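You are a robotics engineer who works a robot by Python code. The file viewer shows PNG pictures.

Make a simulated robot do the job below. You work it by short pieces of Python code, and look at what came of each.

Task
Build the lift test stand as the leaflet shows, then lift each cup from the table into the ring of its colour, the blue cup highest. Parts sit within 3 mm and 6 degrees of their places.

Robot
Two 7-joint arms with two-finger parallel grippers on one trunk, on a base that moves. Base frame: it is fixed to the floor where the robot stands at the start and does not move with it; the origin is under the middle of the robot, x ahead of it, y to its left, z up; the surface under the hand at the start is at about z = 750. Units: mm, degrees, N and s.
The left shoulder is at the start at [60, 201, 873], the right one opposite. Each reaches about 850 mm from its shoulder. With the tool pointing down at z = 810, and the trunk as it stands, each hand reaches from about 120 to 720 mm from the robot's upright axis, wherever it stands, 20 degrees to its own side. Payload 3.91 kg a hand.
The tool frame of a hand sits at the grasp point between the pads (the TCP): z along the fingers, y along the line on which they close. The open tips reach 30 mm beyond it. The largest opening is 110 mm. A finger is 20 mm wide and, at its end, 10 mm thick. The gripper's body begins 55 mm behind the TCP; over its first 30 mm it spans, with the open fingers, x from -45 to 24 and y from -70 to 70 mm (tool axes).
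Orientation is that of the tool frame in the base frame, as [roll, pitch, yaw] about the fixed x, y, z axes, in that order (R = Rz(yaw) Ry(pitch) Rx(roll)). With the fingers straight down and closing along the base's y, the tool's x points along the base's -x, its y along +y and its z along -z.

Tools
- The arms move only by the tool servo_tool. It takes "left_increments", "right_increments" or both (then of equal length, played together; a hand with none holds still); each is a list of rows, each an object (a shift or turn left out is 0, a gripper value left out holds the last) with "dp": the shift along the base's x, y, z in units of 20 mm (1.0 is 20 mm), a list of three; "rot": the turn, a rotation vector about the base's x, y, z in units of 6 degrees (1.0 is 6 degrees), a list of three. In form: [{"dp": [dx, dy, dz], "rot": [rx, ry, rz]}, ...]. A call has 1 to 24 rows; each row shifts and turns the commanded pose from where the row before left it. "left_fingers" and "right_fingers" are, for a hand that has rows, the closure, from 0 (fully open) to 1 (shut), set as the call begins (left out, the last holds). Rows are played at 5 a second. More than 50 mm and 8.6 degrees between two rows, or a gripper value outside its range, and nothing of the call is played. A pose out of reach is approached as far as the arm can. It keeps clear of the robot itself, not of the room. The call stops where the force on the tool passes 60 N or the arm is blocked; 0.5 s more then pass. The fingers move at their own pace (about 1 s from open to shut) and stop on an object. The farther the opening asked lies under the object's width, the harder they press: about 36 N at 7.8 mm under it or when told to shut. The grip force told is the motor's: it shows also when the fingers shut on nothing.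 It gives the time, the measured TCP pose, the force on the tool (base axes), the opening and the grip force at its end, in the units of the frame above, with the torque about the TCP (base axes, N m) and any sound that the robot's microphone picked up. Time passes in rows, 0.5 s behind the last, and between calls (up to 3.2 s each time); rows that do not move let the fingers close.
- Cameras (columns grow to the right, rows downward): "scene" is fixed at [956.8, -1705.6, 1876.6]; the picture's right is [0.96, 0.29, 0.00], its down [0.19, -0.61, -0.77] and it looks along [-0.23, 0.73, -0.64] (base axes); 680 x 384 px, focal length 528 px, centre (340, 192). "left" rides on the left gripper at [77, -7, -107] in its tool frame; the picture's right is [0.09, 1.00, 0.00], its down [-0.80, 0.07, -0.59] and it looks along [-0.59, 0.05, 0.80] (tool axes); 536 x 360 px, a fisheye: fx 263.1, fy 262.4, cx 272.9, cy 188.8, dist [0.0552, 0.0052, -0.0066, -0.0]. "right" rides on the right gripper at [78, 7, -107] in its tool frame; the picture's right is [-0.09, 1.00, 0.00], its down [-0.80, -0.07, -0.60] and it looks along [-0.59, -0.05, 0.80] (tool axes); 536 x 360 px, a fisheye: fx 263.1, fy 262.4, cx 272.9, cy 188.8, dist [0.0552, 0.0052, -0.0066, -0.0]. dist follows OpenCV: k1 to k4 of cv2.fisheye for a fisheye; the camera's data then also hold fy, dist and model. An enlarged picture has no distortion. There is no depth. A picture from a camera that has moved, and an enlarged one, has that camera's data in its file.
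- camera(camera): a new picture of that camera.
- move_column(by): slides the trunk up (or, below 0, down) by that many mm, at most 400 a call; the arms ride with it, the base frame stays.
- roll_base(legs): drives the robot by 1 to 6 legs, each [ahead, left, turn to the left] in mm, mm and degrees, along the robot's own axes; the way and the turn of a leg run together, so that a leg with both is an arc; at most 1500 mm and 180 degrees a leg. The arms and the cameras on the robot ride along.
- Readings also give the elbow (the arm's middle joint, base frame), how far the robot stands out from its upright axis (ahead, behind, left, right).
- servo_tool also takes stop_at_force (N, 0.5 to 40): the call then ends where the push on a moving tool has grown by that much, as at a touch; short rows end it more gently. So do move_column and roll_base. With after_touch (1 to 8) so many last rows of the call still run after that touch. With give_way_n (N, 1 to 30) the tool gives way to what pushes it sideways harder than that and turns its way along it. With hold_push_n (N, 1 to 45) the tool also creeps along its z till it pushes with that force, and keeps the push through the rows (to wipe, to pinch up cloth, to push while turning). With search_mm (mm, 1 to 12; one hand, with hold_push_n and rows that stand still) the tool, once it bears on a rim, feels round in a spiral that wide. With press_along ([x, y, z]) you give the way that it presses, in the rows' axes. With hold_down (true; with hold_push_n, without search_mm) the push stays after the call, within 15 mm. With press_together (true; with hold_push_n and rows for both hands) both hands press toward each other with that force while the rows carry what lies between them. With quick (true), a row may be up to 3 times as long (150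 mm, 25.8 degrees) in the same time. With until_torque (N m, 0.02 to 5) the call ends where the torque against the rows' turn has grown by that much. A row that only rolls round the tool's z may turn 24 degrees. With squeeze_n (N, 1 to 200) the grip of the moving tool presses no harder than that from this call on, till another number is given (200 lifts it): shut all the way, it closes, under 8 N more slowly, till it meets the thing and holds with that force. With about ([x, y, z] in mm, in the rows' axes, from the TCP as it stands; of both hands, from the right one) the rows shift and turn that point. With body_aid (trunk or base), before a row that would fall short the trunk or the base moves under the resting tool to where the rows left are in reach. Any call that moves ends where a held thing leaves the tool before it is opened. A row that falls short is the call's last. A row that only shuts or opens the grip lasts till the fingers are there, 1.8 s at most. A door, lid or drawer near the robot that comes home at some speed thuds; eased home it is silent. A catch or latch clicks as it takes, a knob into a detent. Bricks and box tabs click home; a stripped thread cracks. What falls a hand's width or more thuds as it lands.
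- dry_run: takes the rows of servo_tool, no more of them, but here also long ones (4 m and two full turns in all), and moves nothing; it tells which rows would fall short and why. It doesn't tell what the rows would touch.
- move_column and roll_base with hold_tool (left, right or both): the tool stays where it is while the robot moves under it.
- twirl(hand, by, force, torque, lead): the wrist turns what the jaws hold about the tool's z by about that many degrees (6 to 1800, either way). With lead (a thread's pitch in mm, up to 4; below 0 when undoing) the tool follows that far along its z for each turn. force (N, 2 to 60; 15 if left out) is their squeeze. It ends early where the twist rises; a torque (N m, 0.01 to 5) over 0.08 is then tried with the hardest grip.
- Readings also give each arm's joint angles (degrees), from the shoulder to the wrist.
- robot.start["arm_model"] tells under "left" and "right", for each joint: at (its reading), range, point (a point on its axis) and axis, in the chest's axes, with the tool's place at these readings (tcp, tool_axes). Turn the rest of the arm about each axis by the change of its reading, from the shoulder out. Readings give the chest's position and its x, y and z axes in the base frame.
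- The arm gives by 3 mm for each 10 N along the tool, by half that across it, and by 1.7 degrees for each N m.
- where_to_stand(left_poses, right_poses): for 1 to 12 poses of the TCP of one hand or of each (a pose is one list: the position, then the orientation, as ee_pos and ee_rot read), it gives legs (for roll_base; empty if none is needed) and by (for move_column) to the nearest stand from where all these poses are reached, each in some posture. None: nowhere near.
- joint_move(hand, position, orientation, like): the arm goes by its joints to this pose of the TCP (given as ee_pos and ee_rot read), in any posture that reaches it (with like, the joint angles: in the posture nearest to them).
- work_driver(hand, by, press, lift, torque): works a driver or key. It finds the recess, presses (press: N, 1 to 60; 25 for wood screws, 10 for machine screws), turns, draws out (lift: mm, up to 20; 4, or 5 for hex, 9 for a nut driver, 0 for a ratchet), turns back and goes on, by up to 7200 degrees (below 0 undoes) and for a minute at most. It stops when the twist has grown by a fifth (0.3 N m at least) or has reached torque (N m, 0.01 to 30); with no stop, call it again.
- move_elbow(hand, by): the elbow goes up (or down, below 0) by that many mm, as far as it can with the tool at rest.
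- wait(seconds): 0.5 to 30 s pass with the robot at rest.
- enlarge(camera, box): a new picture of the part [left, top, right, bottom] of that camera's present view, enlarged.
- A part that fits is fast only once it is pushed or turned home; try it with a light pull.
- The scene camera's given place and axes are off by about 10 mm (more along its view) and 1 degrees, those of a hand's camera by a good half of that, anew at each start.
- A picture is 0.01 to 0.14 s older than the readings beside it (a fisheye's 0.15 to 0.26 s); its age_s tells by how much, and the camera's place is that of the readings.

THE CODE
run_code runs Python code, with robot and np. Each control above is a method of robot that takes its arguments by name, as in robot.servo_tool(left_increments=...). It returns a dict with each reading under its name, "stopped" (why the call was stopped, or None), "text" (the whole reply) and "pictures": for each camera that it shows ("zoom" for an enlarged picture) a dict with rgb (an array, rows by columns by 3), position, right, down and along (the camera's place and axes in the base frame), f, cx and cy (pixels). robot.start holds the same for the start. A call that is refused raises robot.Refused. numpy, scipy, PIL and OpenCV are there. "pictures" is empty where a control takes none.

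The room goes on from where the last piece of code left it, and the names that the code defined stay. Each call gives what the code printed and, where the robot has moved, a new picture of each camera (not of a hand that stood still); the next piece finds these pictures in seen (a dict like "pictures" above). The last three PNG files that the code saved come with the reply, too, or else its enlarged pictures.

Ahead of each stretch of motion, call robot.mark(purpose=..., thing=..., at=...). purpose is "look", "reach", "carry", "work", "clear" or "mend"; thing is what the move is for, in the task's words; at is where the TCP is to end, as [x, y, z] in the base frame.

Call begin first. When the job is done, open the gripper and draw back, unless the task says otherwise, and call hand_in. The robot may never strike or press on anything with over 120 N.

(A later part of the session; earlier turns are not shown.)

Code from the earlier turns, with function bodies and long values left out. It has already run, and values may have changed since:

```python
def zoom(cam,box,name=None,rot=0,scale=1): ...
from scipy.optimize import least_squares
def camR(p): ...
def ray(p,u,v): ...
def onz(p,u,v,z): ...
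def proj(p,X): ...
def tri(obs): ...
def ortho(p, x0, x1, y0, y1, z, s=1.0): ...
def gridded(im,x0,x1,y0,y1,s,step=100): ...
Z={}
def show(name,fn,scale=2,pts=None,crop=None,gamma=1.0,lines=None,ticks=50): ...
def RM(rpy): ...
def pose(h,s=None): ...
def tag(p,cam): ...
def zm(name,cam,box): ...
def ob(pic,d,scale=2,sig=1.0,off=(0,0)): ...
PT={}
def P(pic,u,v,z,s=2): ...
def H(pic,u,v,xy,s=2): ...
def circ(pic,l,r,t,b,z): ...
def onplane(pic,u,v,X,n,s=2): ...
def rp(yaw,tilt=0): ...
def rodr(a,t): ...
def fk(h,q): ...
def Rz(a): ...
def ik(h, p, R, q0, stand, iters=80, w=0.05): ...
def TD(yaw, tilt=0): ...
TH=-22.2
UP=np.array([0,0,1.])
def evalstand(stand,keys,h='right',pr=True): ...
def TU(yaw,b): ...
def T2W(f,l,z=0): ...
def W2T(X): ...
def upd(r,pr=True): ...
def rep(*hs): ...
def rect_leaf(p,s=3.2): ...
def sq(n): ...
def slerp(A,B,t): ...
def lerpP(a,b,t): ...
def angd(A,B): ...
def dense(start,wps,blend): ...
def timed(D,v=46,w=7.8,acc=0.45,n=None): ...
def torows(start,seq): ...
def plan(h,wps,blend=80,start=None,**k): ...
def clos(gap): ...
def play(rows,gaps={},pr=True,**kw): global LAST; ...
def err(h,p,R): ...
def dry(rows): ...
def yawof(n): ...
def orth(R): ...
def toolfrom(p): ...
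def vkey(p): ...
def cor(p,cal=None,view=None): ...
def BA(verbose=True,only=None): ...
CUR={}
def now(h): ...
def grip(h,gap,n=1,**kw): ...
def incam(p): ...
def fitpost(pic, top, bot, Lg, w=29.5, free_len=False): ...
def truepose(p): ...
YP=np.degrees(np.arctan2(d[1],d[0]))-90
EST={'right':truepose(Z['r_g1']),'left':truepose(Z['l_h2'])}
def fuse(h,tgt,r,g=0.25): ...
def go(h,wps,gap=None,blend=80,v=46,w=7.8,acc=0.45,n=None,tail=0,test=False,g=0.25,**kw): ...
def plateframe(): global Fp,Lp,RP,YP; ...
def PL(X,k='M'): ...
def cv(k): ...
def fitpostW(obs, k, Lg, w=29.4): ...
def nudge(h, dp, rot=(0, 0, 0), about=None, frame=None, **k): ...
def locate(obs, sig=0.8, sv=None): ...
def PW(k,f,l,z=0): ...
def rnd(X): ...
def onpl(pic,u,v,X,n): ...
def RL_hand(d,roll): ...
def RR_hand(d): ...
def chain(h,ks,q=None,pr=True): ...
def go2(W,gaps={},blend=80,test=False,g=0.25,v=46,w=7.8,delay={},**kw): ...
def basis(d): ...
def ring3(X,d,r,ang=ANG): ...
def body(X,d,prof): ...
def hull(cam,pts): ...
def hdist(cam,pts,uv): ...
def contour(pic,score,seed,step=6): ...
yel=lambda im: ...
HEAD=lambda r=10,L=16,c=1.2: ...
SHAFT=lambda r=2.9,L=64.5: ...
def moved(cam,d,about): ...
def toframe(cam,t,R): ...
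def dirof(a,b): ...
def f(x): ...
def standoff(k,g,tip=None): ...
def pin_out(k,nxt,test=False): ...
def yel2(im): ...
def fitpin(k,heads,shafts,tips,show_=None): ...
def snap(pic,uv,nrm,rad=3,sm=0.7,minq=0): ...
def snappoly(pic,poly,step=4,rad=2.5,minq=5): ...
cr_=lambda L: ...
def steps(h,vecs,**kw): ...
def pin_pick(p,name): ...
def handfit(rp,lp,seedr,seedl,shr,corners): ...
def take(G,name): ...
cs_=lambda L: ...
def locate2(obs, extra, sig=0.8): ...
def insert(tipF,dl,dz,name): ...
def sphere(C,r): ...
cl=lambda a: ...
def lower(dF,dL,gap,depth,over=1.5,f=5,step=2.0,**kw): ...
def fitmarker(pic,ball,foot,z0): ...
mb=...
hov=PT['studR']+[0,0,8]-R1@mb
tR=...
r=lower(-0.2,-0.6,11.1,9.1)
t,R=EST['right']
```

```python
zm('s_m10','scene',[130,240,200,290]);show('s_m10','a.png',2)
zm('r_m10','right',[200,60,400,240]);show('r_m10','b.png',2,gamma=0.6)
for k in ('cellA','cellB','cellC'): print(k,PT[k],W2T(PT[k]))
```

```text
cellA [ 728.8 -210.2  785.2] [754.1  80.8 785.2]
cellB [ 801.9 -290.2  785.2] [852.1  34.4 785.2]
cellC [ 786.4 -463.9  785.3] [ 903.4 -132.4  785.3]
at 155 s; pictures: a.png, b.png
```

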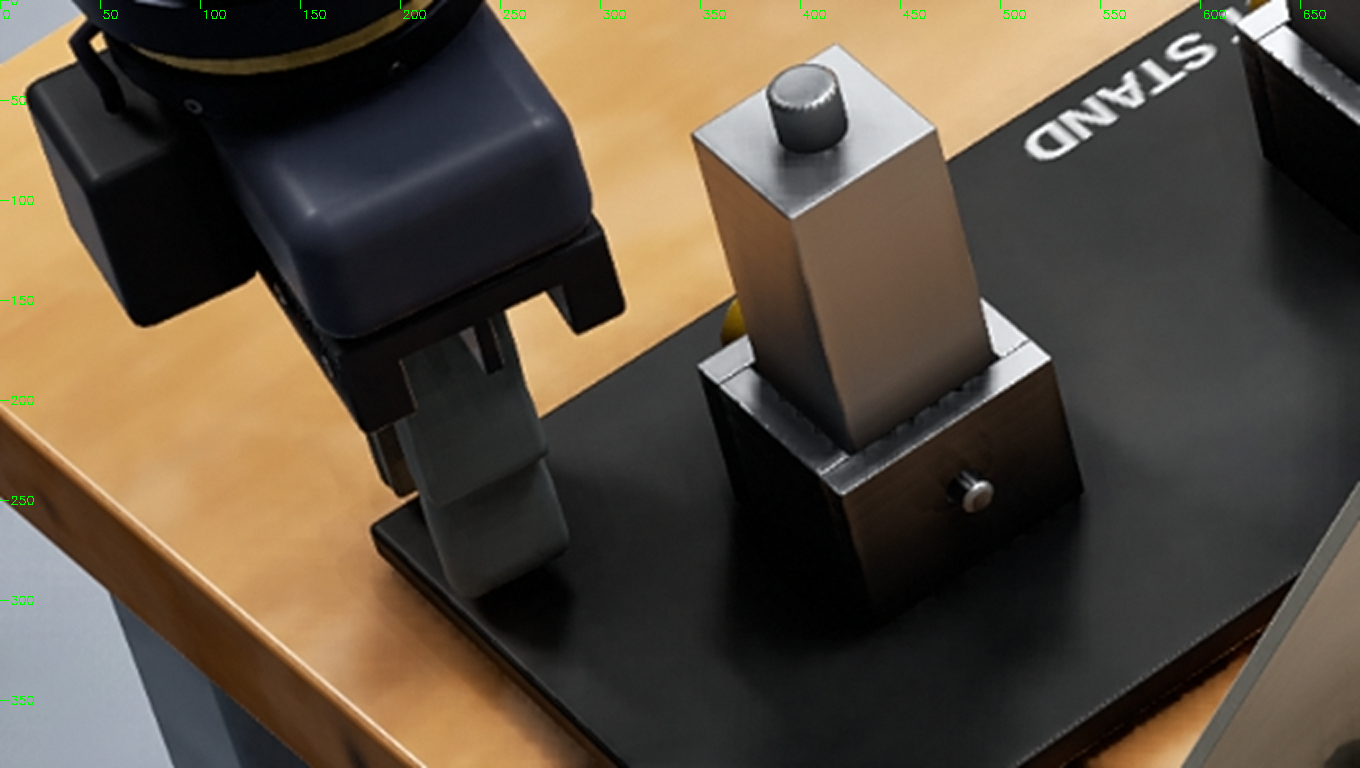

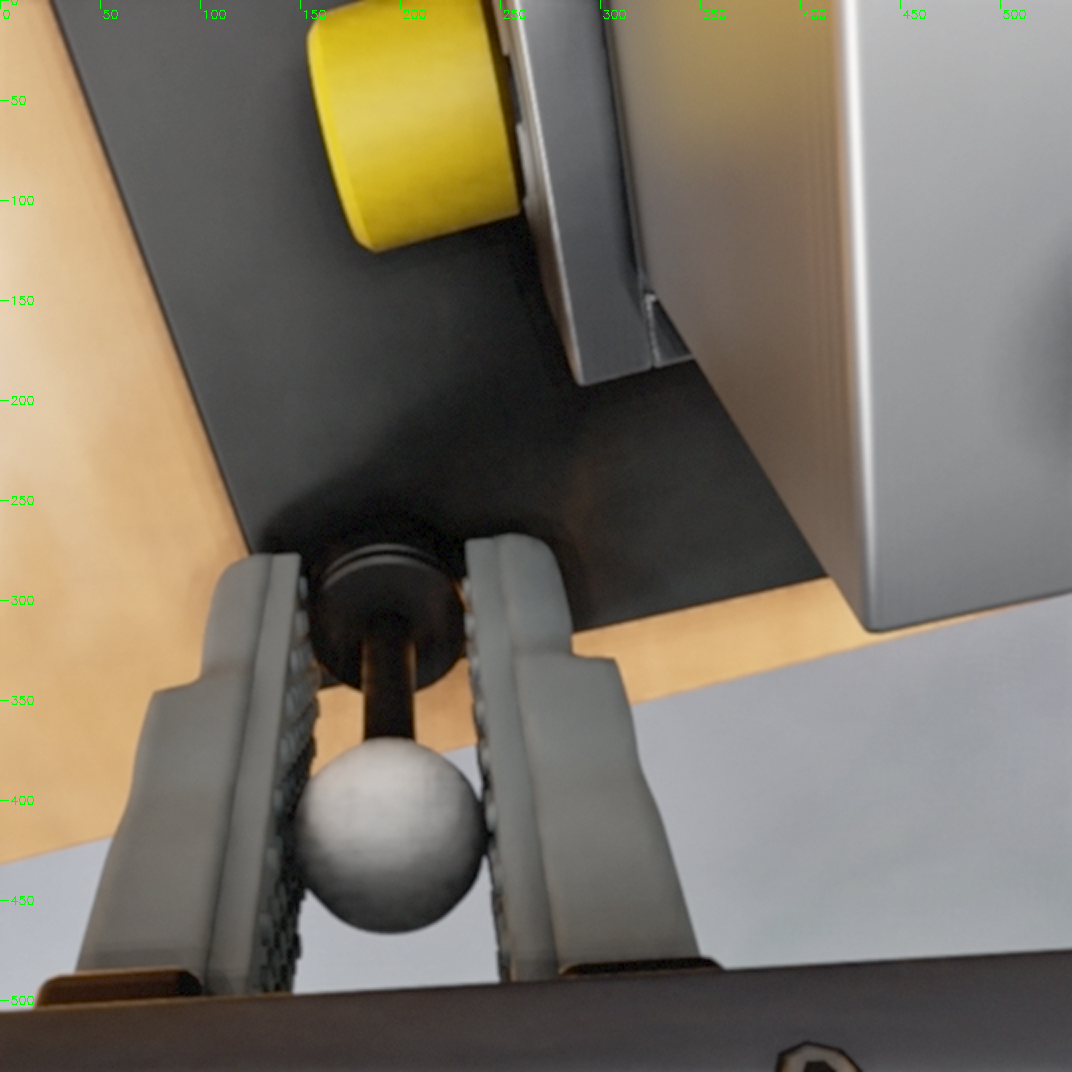

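```python
show('r_f1','a.png',2,ticks=0);show('r_f2','b.png',2,ticks=0)
zm('s_tr','scene',[335,135,505,250]);show('s_tr','c.png',2,gamma=0.7)
import glob;print(glob.glob('*.png'))
```

```text
['a.png', 'c.png', 'b.png']
at 155 s; pictures: a.png, b.png, c.png
```

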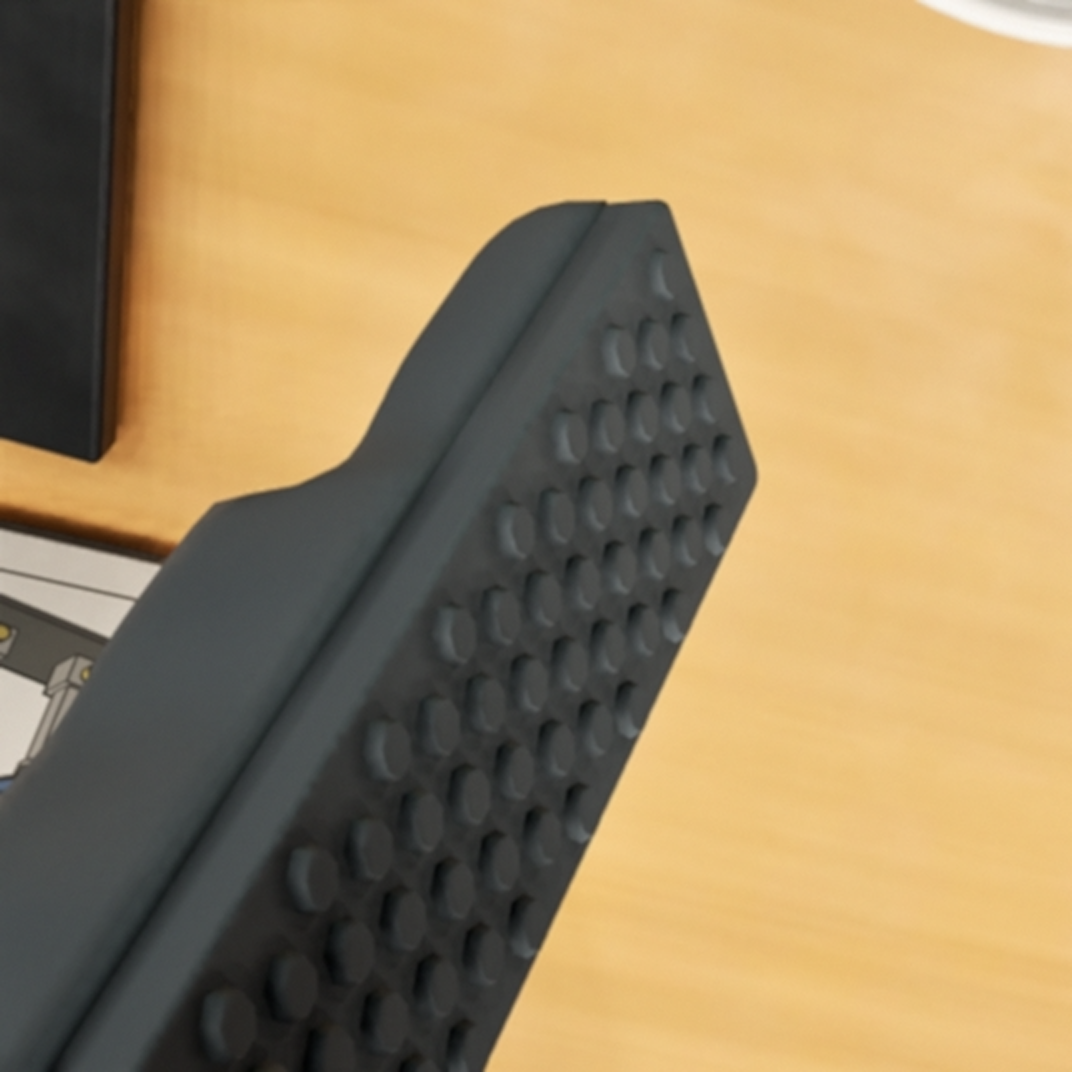

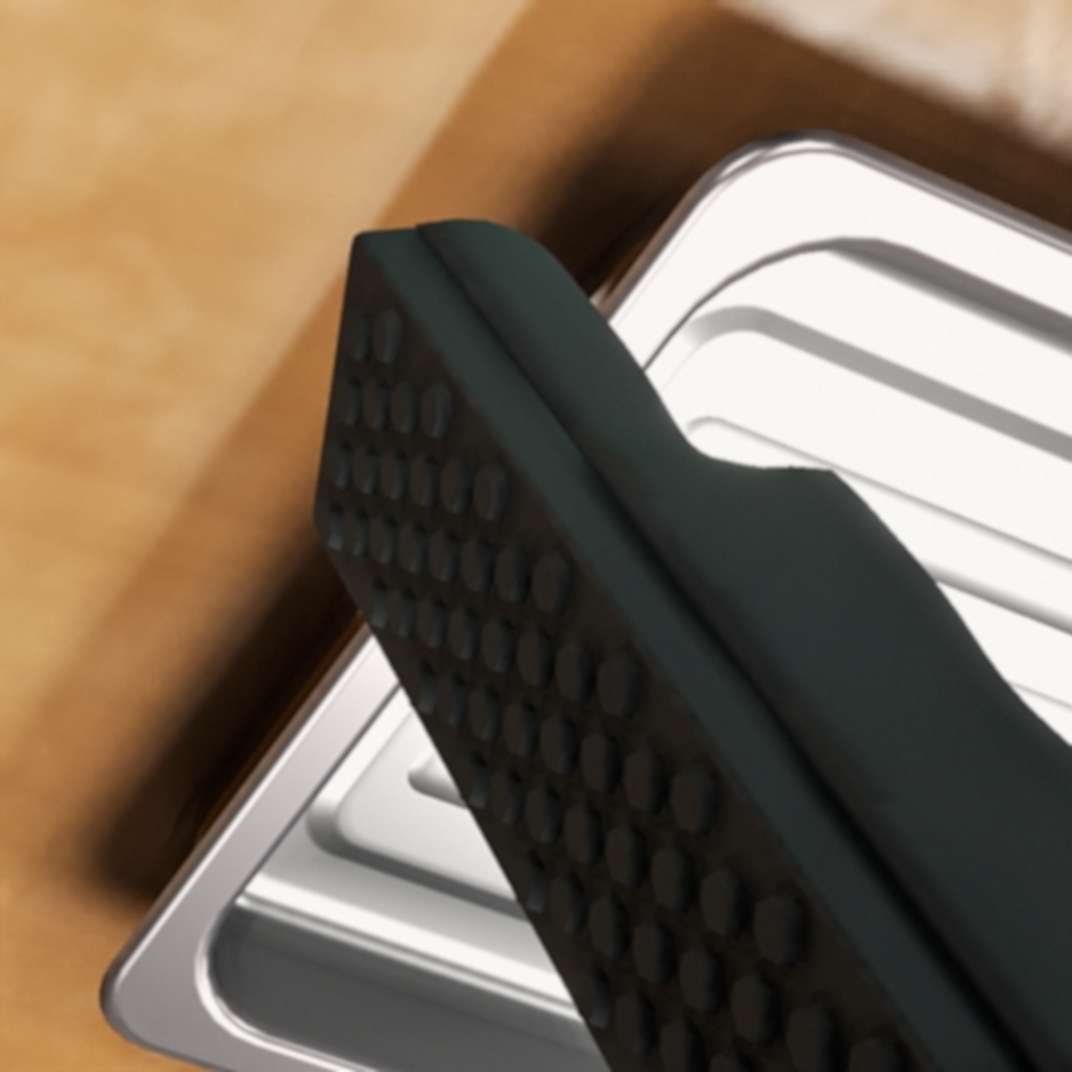

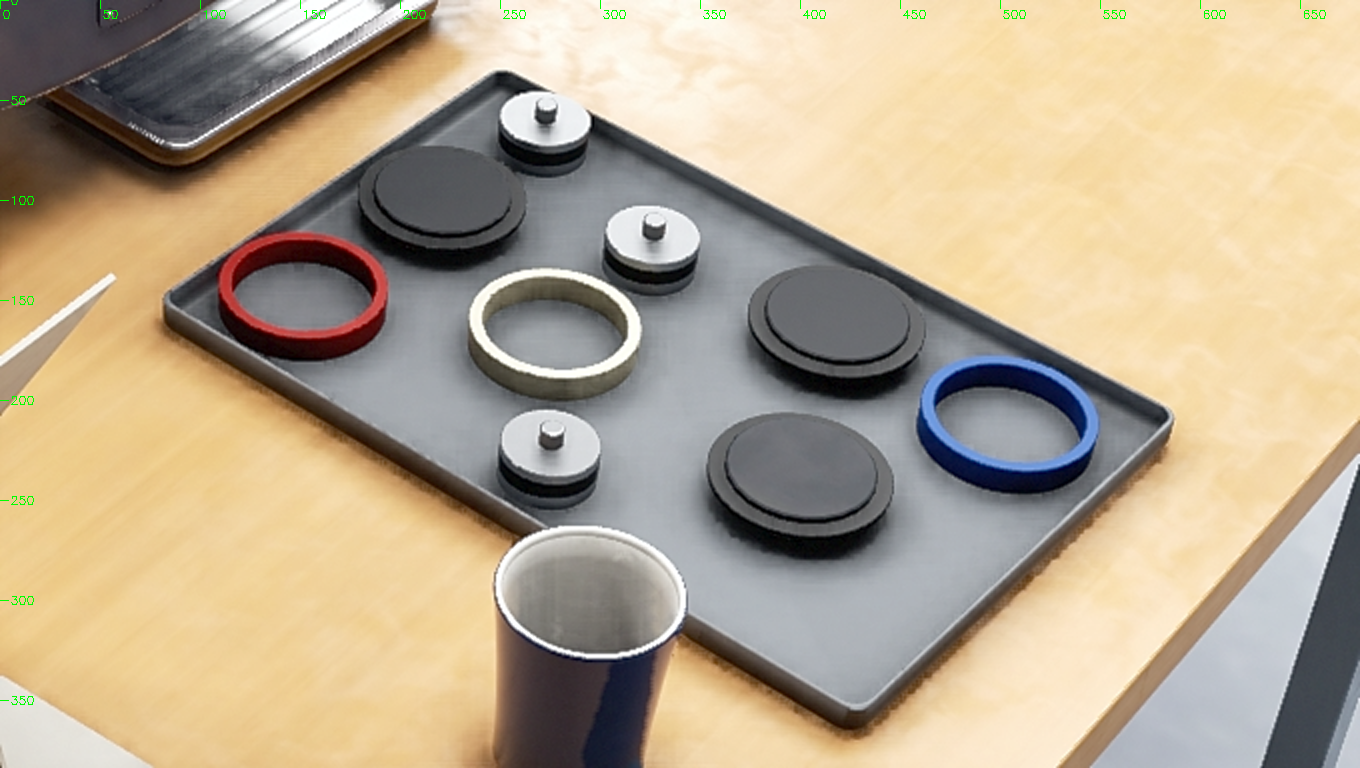

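```python
X,e=tri([(cv('r_m9'),678/2,515/2),(cv('s_m9'),752/2,132/2)]);print('peg',PL(X,'R'),e)
cs={}
for n,a,b in (('bl',(826,224),(856,162)),('br',(762,603),(743,232)),('fr',(458,678),(665,166)),('fl',(430,348),(778,97))):
    X,e=tri([(cv('r_m9'),a[0]/2,a[1]/2),(cv('s_m9'),b[0]/2,b[1]/2)]);print(n,PL(X,'R'),np.round(e,2));cs[n]=X
print('centre',PL(np.mean(list(cs.values()),0),'R'))
for k in ('TTpeg','TTfl','TTfr','TTbr'):print(k,PL(PT[k],'M'))
RC=TD(TH-80)
t,R=EST['right']
gC=np.array([*PT['cellC'][:2],787.5])
wC=[(t+UP*130,R,50),(T2W(610,-600,985),TD(TH-95),120),(T2W(730,-310,965),TD(TH-85),120),(gC+UP*110,RC,70),(gC,RC)]
chain('right',[(str(i),w[0],w[1]) for i,w in enumerate(wC)])
go('right',wC,test=True)
```

```text
peg [ 0.7  0.3 69.5] [0.10849588892645072, 0.1084958889263208]
bl [14.8 15.2 58.7] [0. 0.]
br [ 14.8 -14.   59. ] [0. 0.]
fr [-14.6 -14.4  58.8] [0. 0.]
fl [-14.5  15.   58.6] [0.1 0.1]
centre [ 0.1  0.4 58.8]
TTpeg [ -0.5   0.6 109.3]
TTfl [-14.9  14.7  99. ]
TTfr [-14.8 -14.5  98.9]
TTbr [ 14.4 -13.8  99. ]
   right 0      err   0.0 margin  43 [ 71.  49. -42.  47.  34.  72.   3.] elbow [ 598. -521. 1228.] wrist [ 548. -813. 1131.]
   right 1      err   0.0 margin  49 [ 29.  14. -52. 103.   9.  49.  12.] elbow [ 581. -368. 1397.] wrist [ 610. -600. 1190.]
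   right 2      err   0.0 margin  17 [-15.   6. -33. 135. -27.  37.  90.] elbow [ 545. -326. 1421.] wrist [ 730. -310. 1170.]
   right 3      err   0.0 margin  48 [-32.  49. -28. 104.   2.  36.  91.] elbow [ 725. -167. 1357.] wrist [ 903. -132. 1103.]
   right 4      err   0.0 margin  52 [-27.  65. -27. 100.  14.  23.  81.] elbow [ 784. -135. 1281.] wrist [ 903. -133.  993.]
25 rows: every row is in reach
at 155 s; pictures: scene
```

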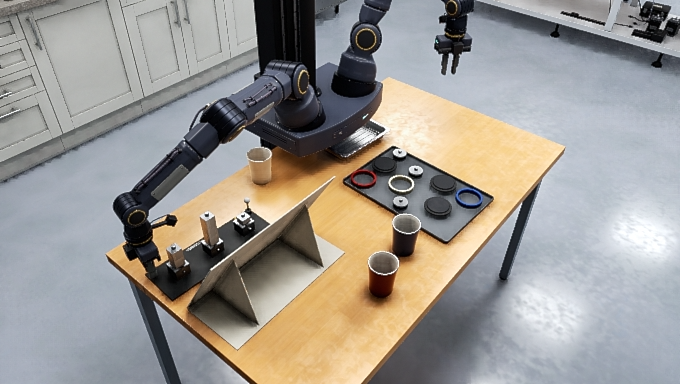

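```python
PEG={'R':PW('R',0.2,0.4,69.0),'M':PW('M',-0.3,0.4,109.0)}
for n in cs: PT['R'+n]=cs[n]
robot.mark(purpose='clear',thing='ball marker',at=(t+UP*130).round(1).tolist())
grip('right',64,squeeze_n=200)
robot.mark(purpose='reach',thing='load cell',at=gC.round(1).tolist())
r=go('right',wC,n=24)
now('right');print(CUR['right'][0]-gC)
zm('r_c1','right',[140,20,420,300]);show('r_c1','a.png',2)
zm('s_c1','scene',[365,165,440,225]);show('s_c1','b.png',2)
```

```text
t 155.8 stopped None
   ["right joints allow a turn about the tool's z of: [180.0, -190.0]"]
right pos [200.0, -960.4, 796.1] rot [-179.6, 0.1, 55.1] F [0.3, 0.1, 0.2] M [0.0, -0.01, 0.01] gap 64.6 grip 0.1 q [72.3, 62.4, -41.8, 45.8, 40.9, 61.5, 0.8]
base [408.2, -188.3, -21.6] chest [408.2, -190.9, 1101.1]
t 161.6 stopped None
   ["right joints allow a turn about the tool's z of: [130.0, -320.0]"]
right pos [788.3, -463.4, 787.5] rot [-179.9, 0.3, 77.4] F [-0.2, 0.1, 0.1] M [0.0, -0.02, 0.0] gap 64.6 grip 0.2 q [-23.2, 64.0, -22.0, 100.4, -0.5, 21.9, 93.8]
base [408.2, -188.3, -21.6] chest [410.5, -189.8, 1102.6]
  err [1.9 0.5 0. ] [-0.27, 0.16, -0.4]
[ 1.2 -1.4 -0.3]
at 162 s; pictures: scene, right, a.png, b.png
```

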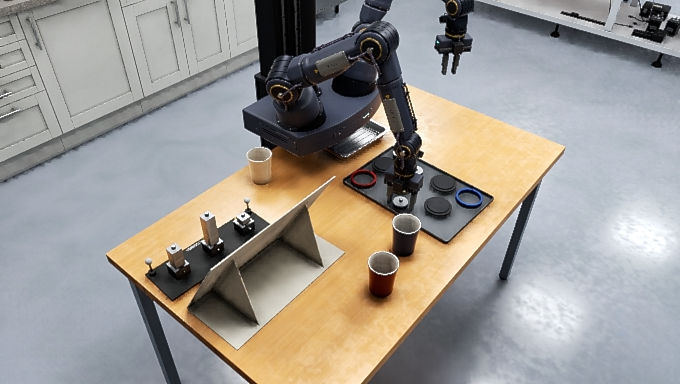

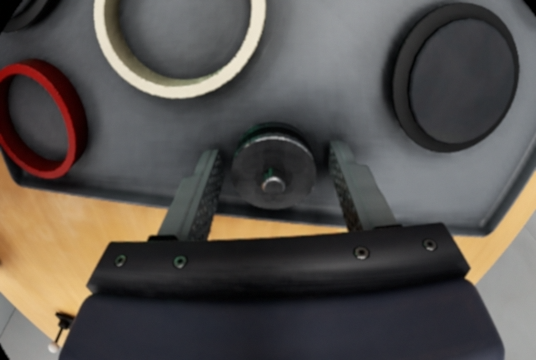

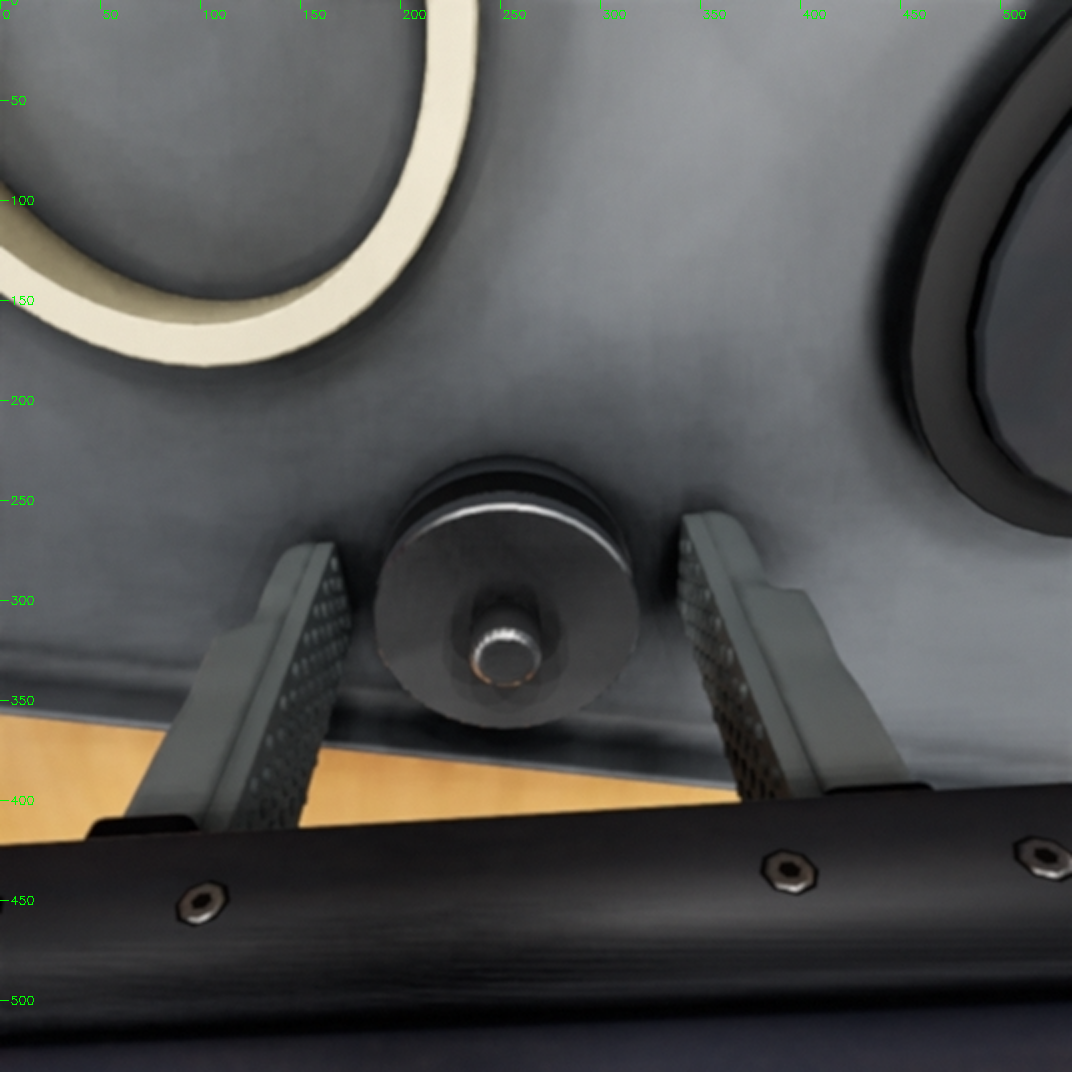

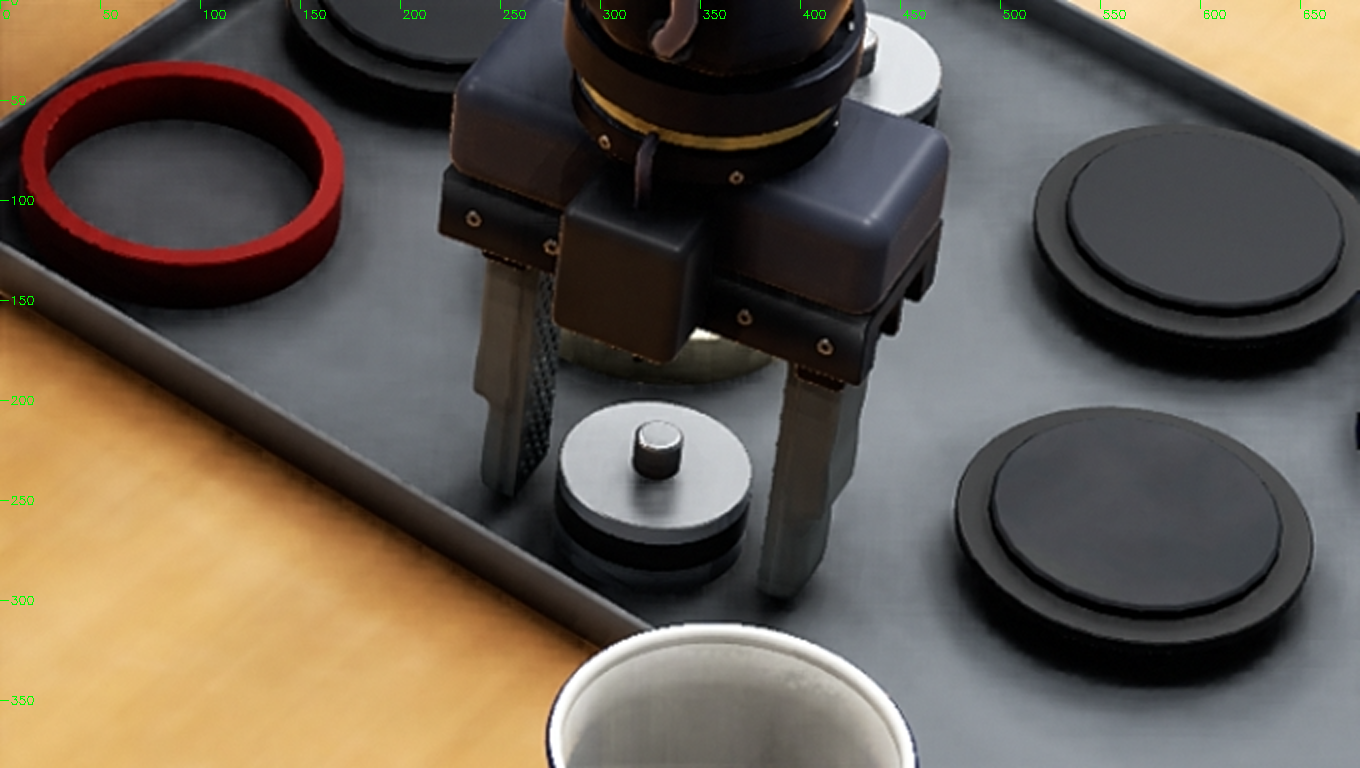

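```python
zm('r_pB','right',[370,0,536,166]);zm('r_rC','right',[85,0,275,110]);zm('r_rR','right',[0,45,110,190])
robot.mark(purpose='reach',thing='load cell',at=gC.round(1).tolist())
grip('right',0)
zm('r_c2','right',[200,90,350,240]);show('r_c2','a.png',2,gamma=0.6)
show('r_pB','b.png',2,gamma=0.6);show('r_rC','c.png',2)
```

```text
t 162.8 stopped None
   ["right joints allow a turn about the tool's z of: [130.0, -320.0]"]
right pos [788.8, -463.4, 788.0] rot [-179.8, 0.3, 77.4] F [0.2, -0.4, 1.7] M [0.02, -0.05, 0.01] gap 47.2 grip 35.7 q [-23.2, 64.0, -22.0, 100.2, -0.5, 22.2, 93.8]
base [408.2, -188.3, -21.6] chest [410.4, -189.7, 1102.7]
at 163 s; pictures: scene, right, a.png, b.png, c.png
```

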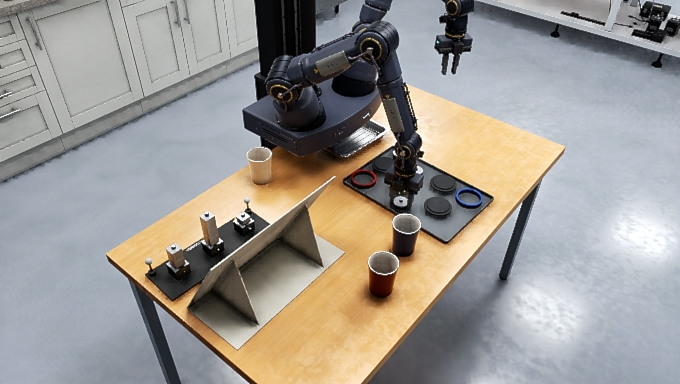

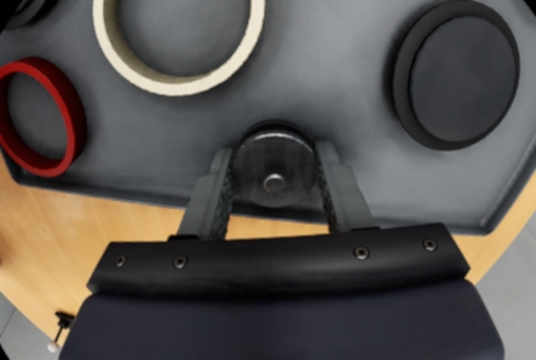

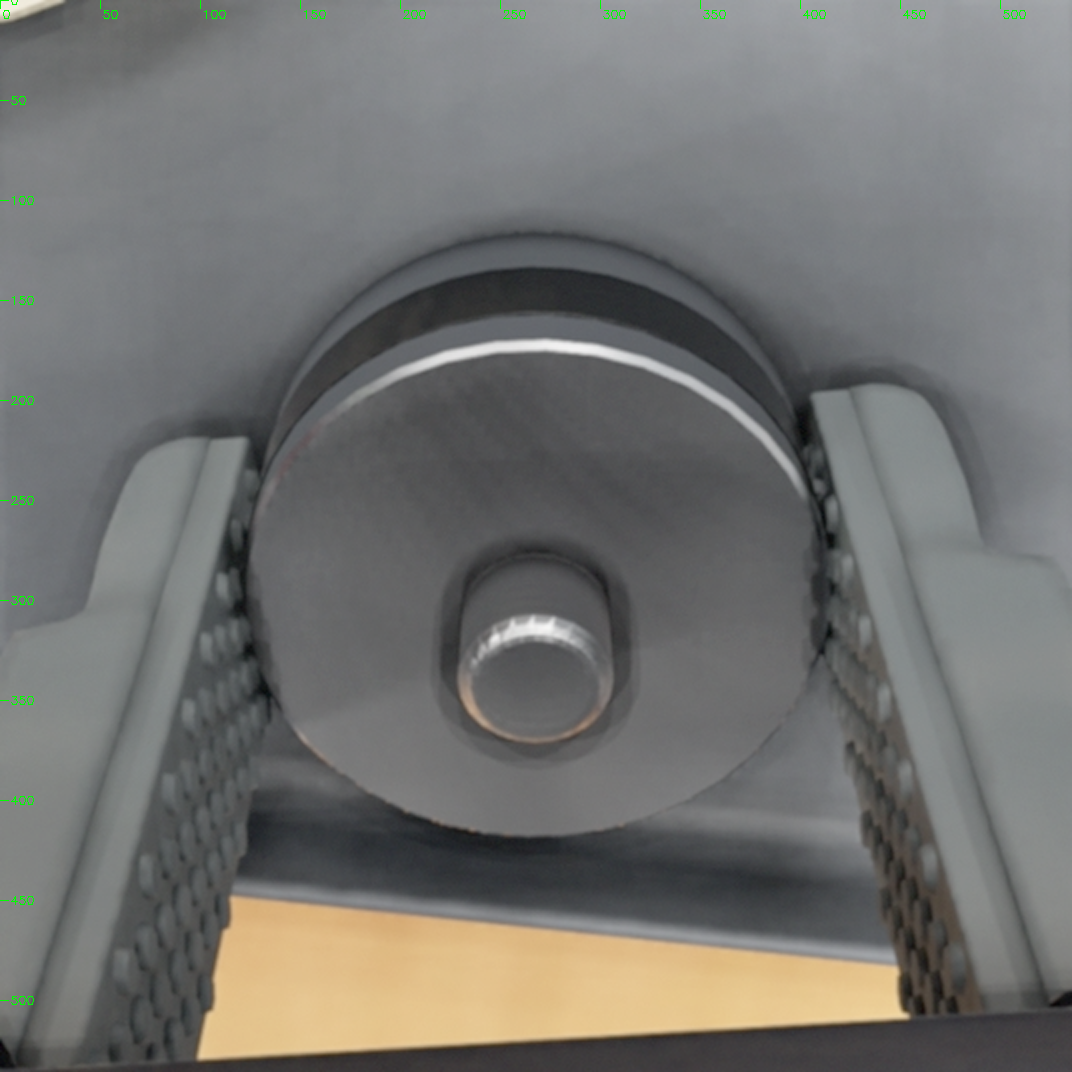

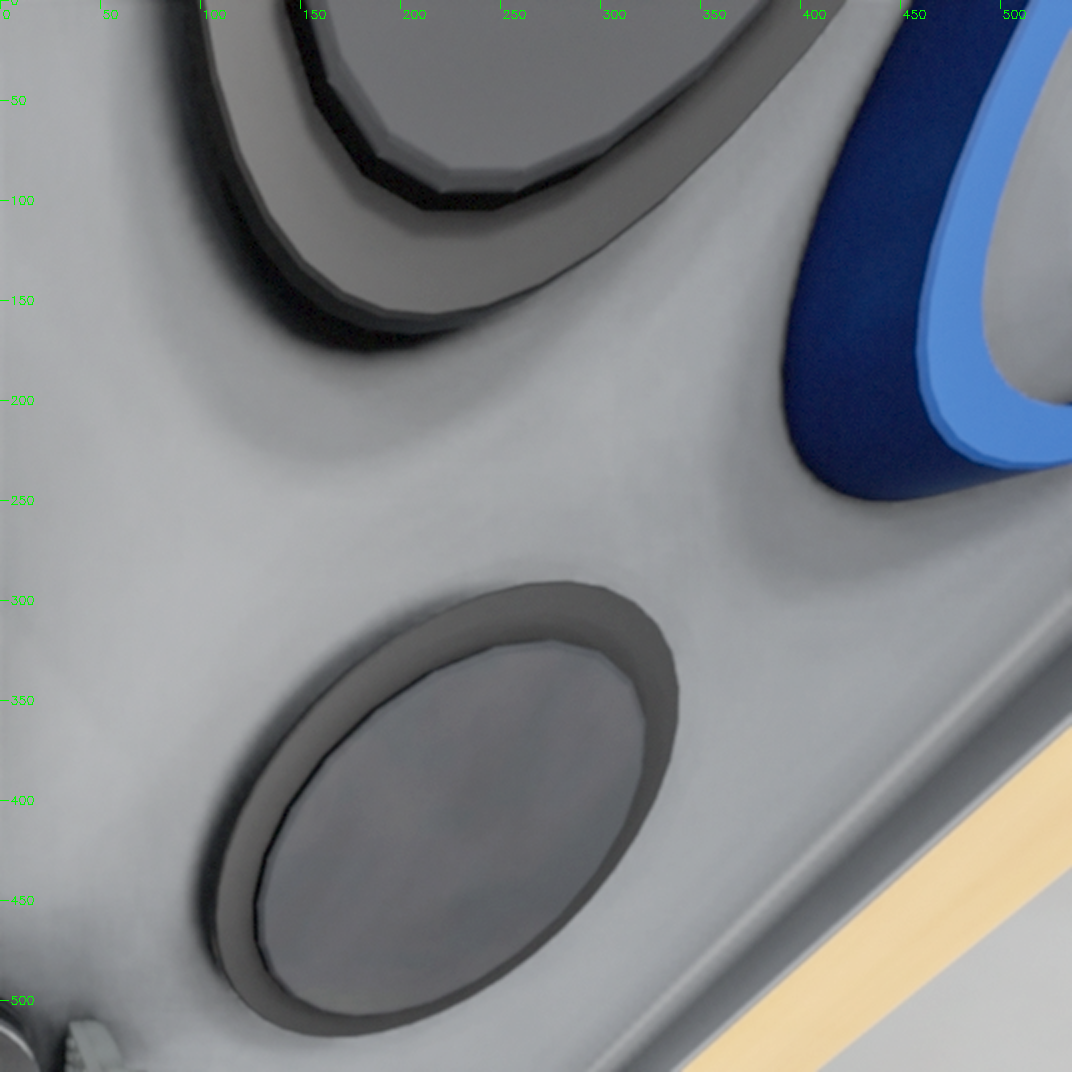

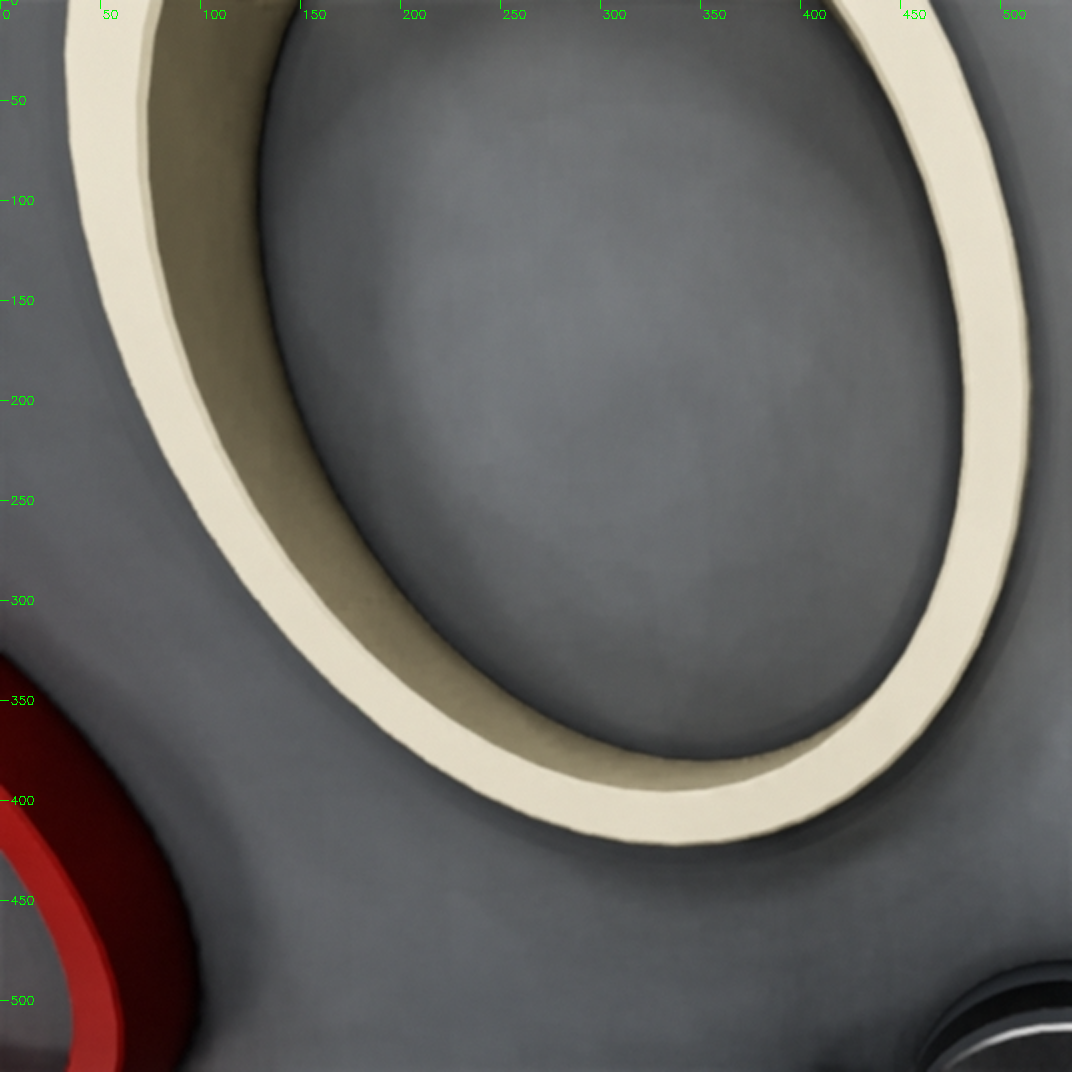

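```python
CD=dict(r=24.0,h=22.0,ph=10.0)
def cellgeo(X,d,r,h,ph,pr=6.0):
    return body(X,d,[(0,r-.6),(.6,r),(h-.7,r),(h,r-.7)]),body(X,d,[(h,pr),(h+ph-1.0,pr),(h+ph,pr-1.0)])
def fitcell(pic,out,peg,z0,free=False,sz=0.5):
    ci=incam(Z[pic]);out=np.array(out,float)/2;peg=np.array(peg,float)/2
    def geo(x): return cellgeo(x[:3],np.array([np.sin(x[6]),0,-np.cos(x[6])]),*x[3:6])
    sg=np.array([.2,1.5,1.0]) if free else np.array([.05,.1,.1])
    def f(x):
        a,b=geo(x);return np.concatenate([hdist(ci,a,out)/.7,hdist(ci,b,peg)/.7,[(x[2]-z0)/sz],(x[3:6]-[CD['r'],CD['h'],CD['ph']])/sg,[x[6]/np.radians(0.4)]])
    s=least_squares(f,[0,0,z0,CD['r'],CD['h'],CD['ph'],0]);print('cell bottom in tool',np.round(s.x,3).tolist(),np.round(s.fun,1).tolist())
    a,b=geo(s.x);show(pic,'a.png',2,gamma=0.6,lines=[cl(hull(ci,a)[1]),cl(hull(ci,b)[1])]);return s.x
x=fitcell('r_c2',[(535,232),(420,258),(650,255),(535,837),(400,808),(680,802),(300,727),(770,727),(249,575),(824,560)],[(535,552),(535,742),(459,680),(612,680)],34.4,free=True)
# true pose from the cell's first picture
print(locate([('r_c1','cellC',507,659)])[0])
```

```text
cell bottom in tool [0.743, 0.033, 34.957, 23.534, 23.499, 9.938, 0.01] [0.5, -0.4, 0.8, 2.3, 1.8, 0.5, -1.8, -2.7, -1.6, -0.1, 0.7, 0.2, -0.5, -1.3, 1.1, -2.3, 1.0, -0.1, 1.5]
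view [-0.61, 1.01, -0.57, 0.0, 0.0, -0.0] res [-0.4, -0.4]
[ 787.  -464.3  786.6]
at 163 s; pictures: a.png
```

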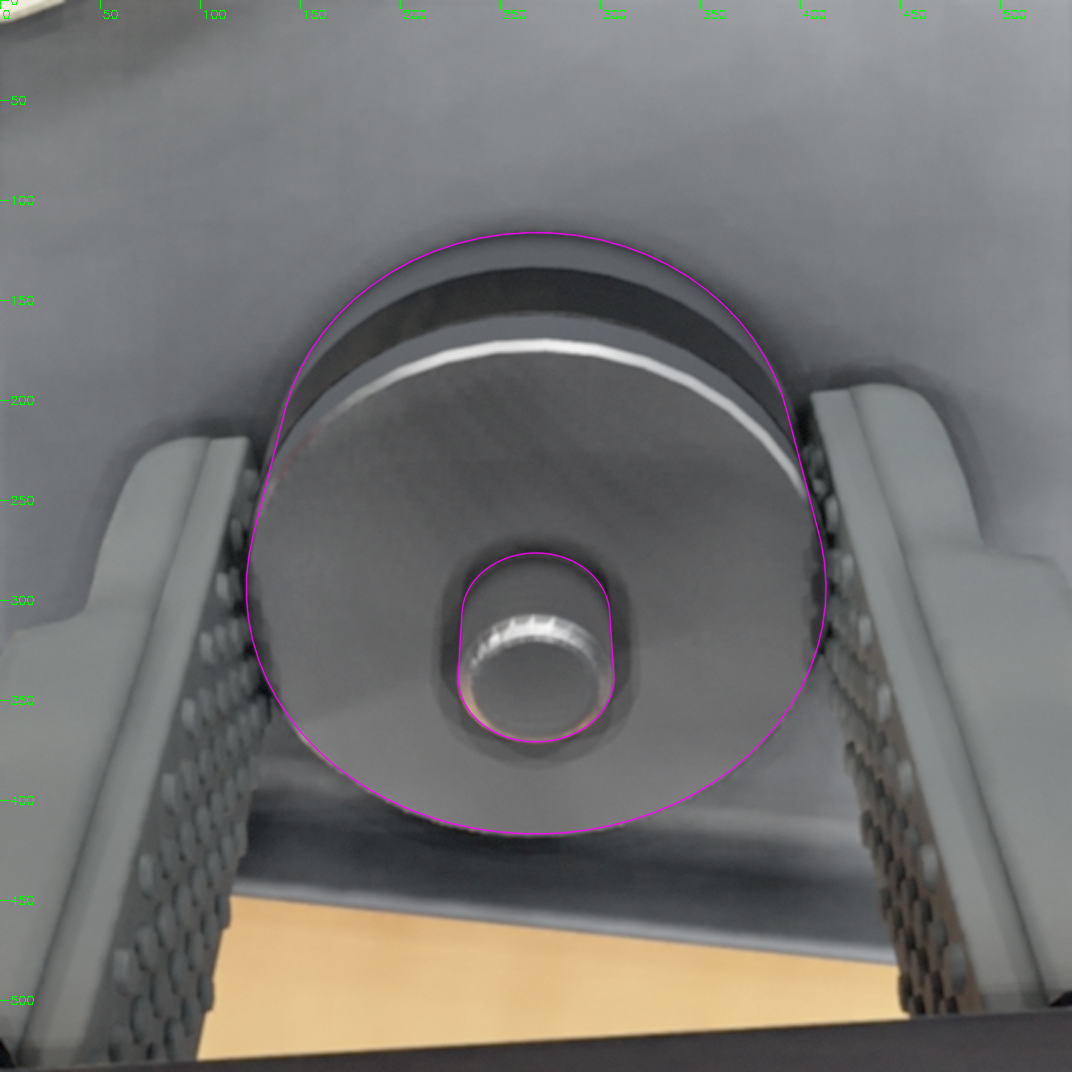

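```python
CD.update(r=23.5,h=23.3)
x=fitcell('r_c2',[(535,232),(420,258),(650,255),(535,837),(400,808),(680,802),(300,727),(770,727),(249,575),(824,560)],[(535,552),(535,742),(459,680),(612,680)],34.2)
cb=x[:3]
RS=TD(YP-90)
t,R=EST['right']
hv=PEG['R']+UP*8-RS@cb
w=[(t+UP*110,R,70),(T2W(730,-310,965),TD(TH-85),120),(T2W(615,-600,985),RS,100),(np.array([hv[0],hv[1],985]),RS,55),(hv,RS)]
robot.mark(purpose='carry',thing='load cell onto the right post',at=(hv-UP*18).round(1).tolist())
r=go('right',w,n=24)
zm('r_c3','right',[170,40,380,250]);show('r_c3','a.png',2,gamma=0.7)
zm('s_c3','scene',[135,215,215,285]);show('s_c3','b.png',2)
```

```text
cell bottom in tool [0.938, 0.048, 34.528, 23.486, 23.328, 9.983, 0.01] [0.7, -0.2, 1.0, 2.4, 1.9, 0.6, -1.7, -2.7, -1.6, -0.1, 0.4, -0.1, -0.6, -1.4, 0.7, -0.3, 0.3, -0.2, 1.5]
t 168.6 stopped None
   ["right joints allow a turn about the tool's z of: [190.0, -190.0]"]
right pos [268.2, -930.2, 912.0] rot [-179.8, 0.4, 64.5] F [0.6, 0.2, -2.3] M [0.04, -0.01, 0.0] gap 47.2 grip 36.1 q [56.6, 43.3, -45.9, 66.7, 33.1, 61.2, -5.6]
base [408.2, -188.3, -21.6] chest [407.9, -192.3, 1101.1]
  err [ 0.1 -0.9  3.9] [-0.28, 0.35, -0.28]
at 169 s; pictures: scene, right, a.png, b.png
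```

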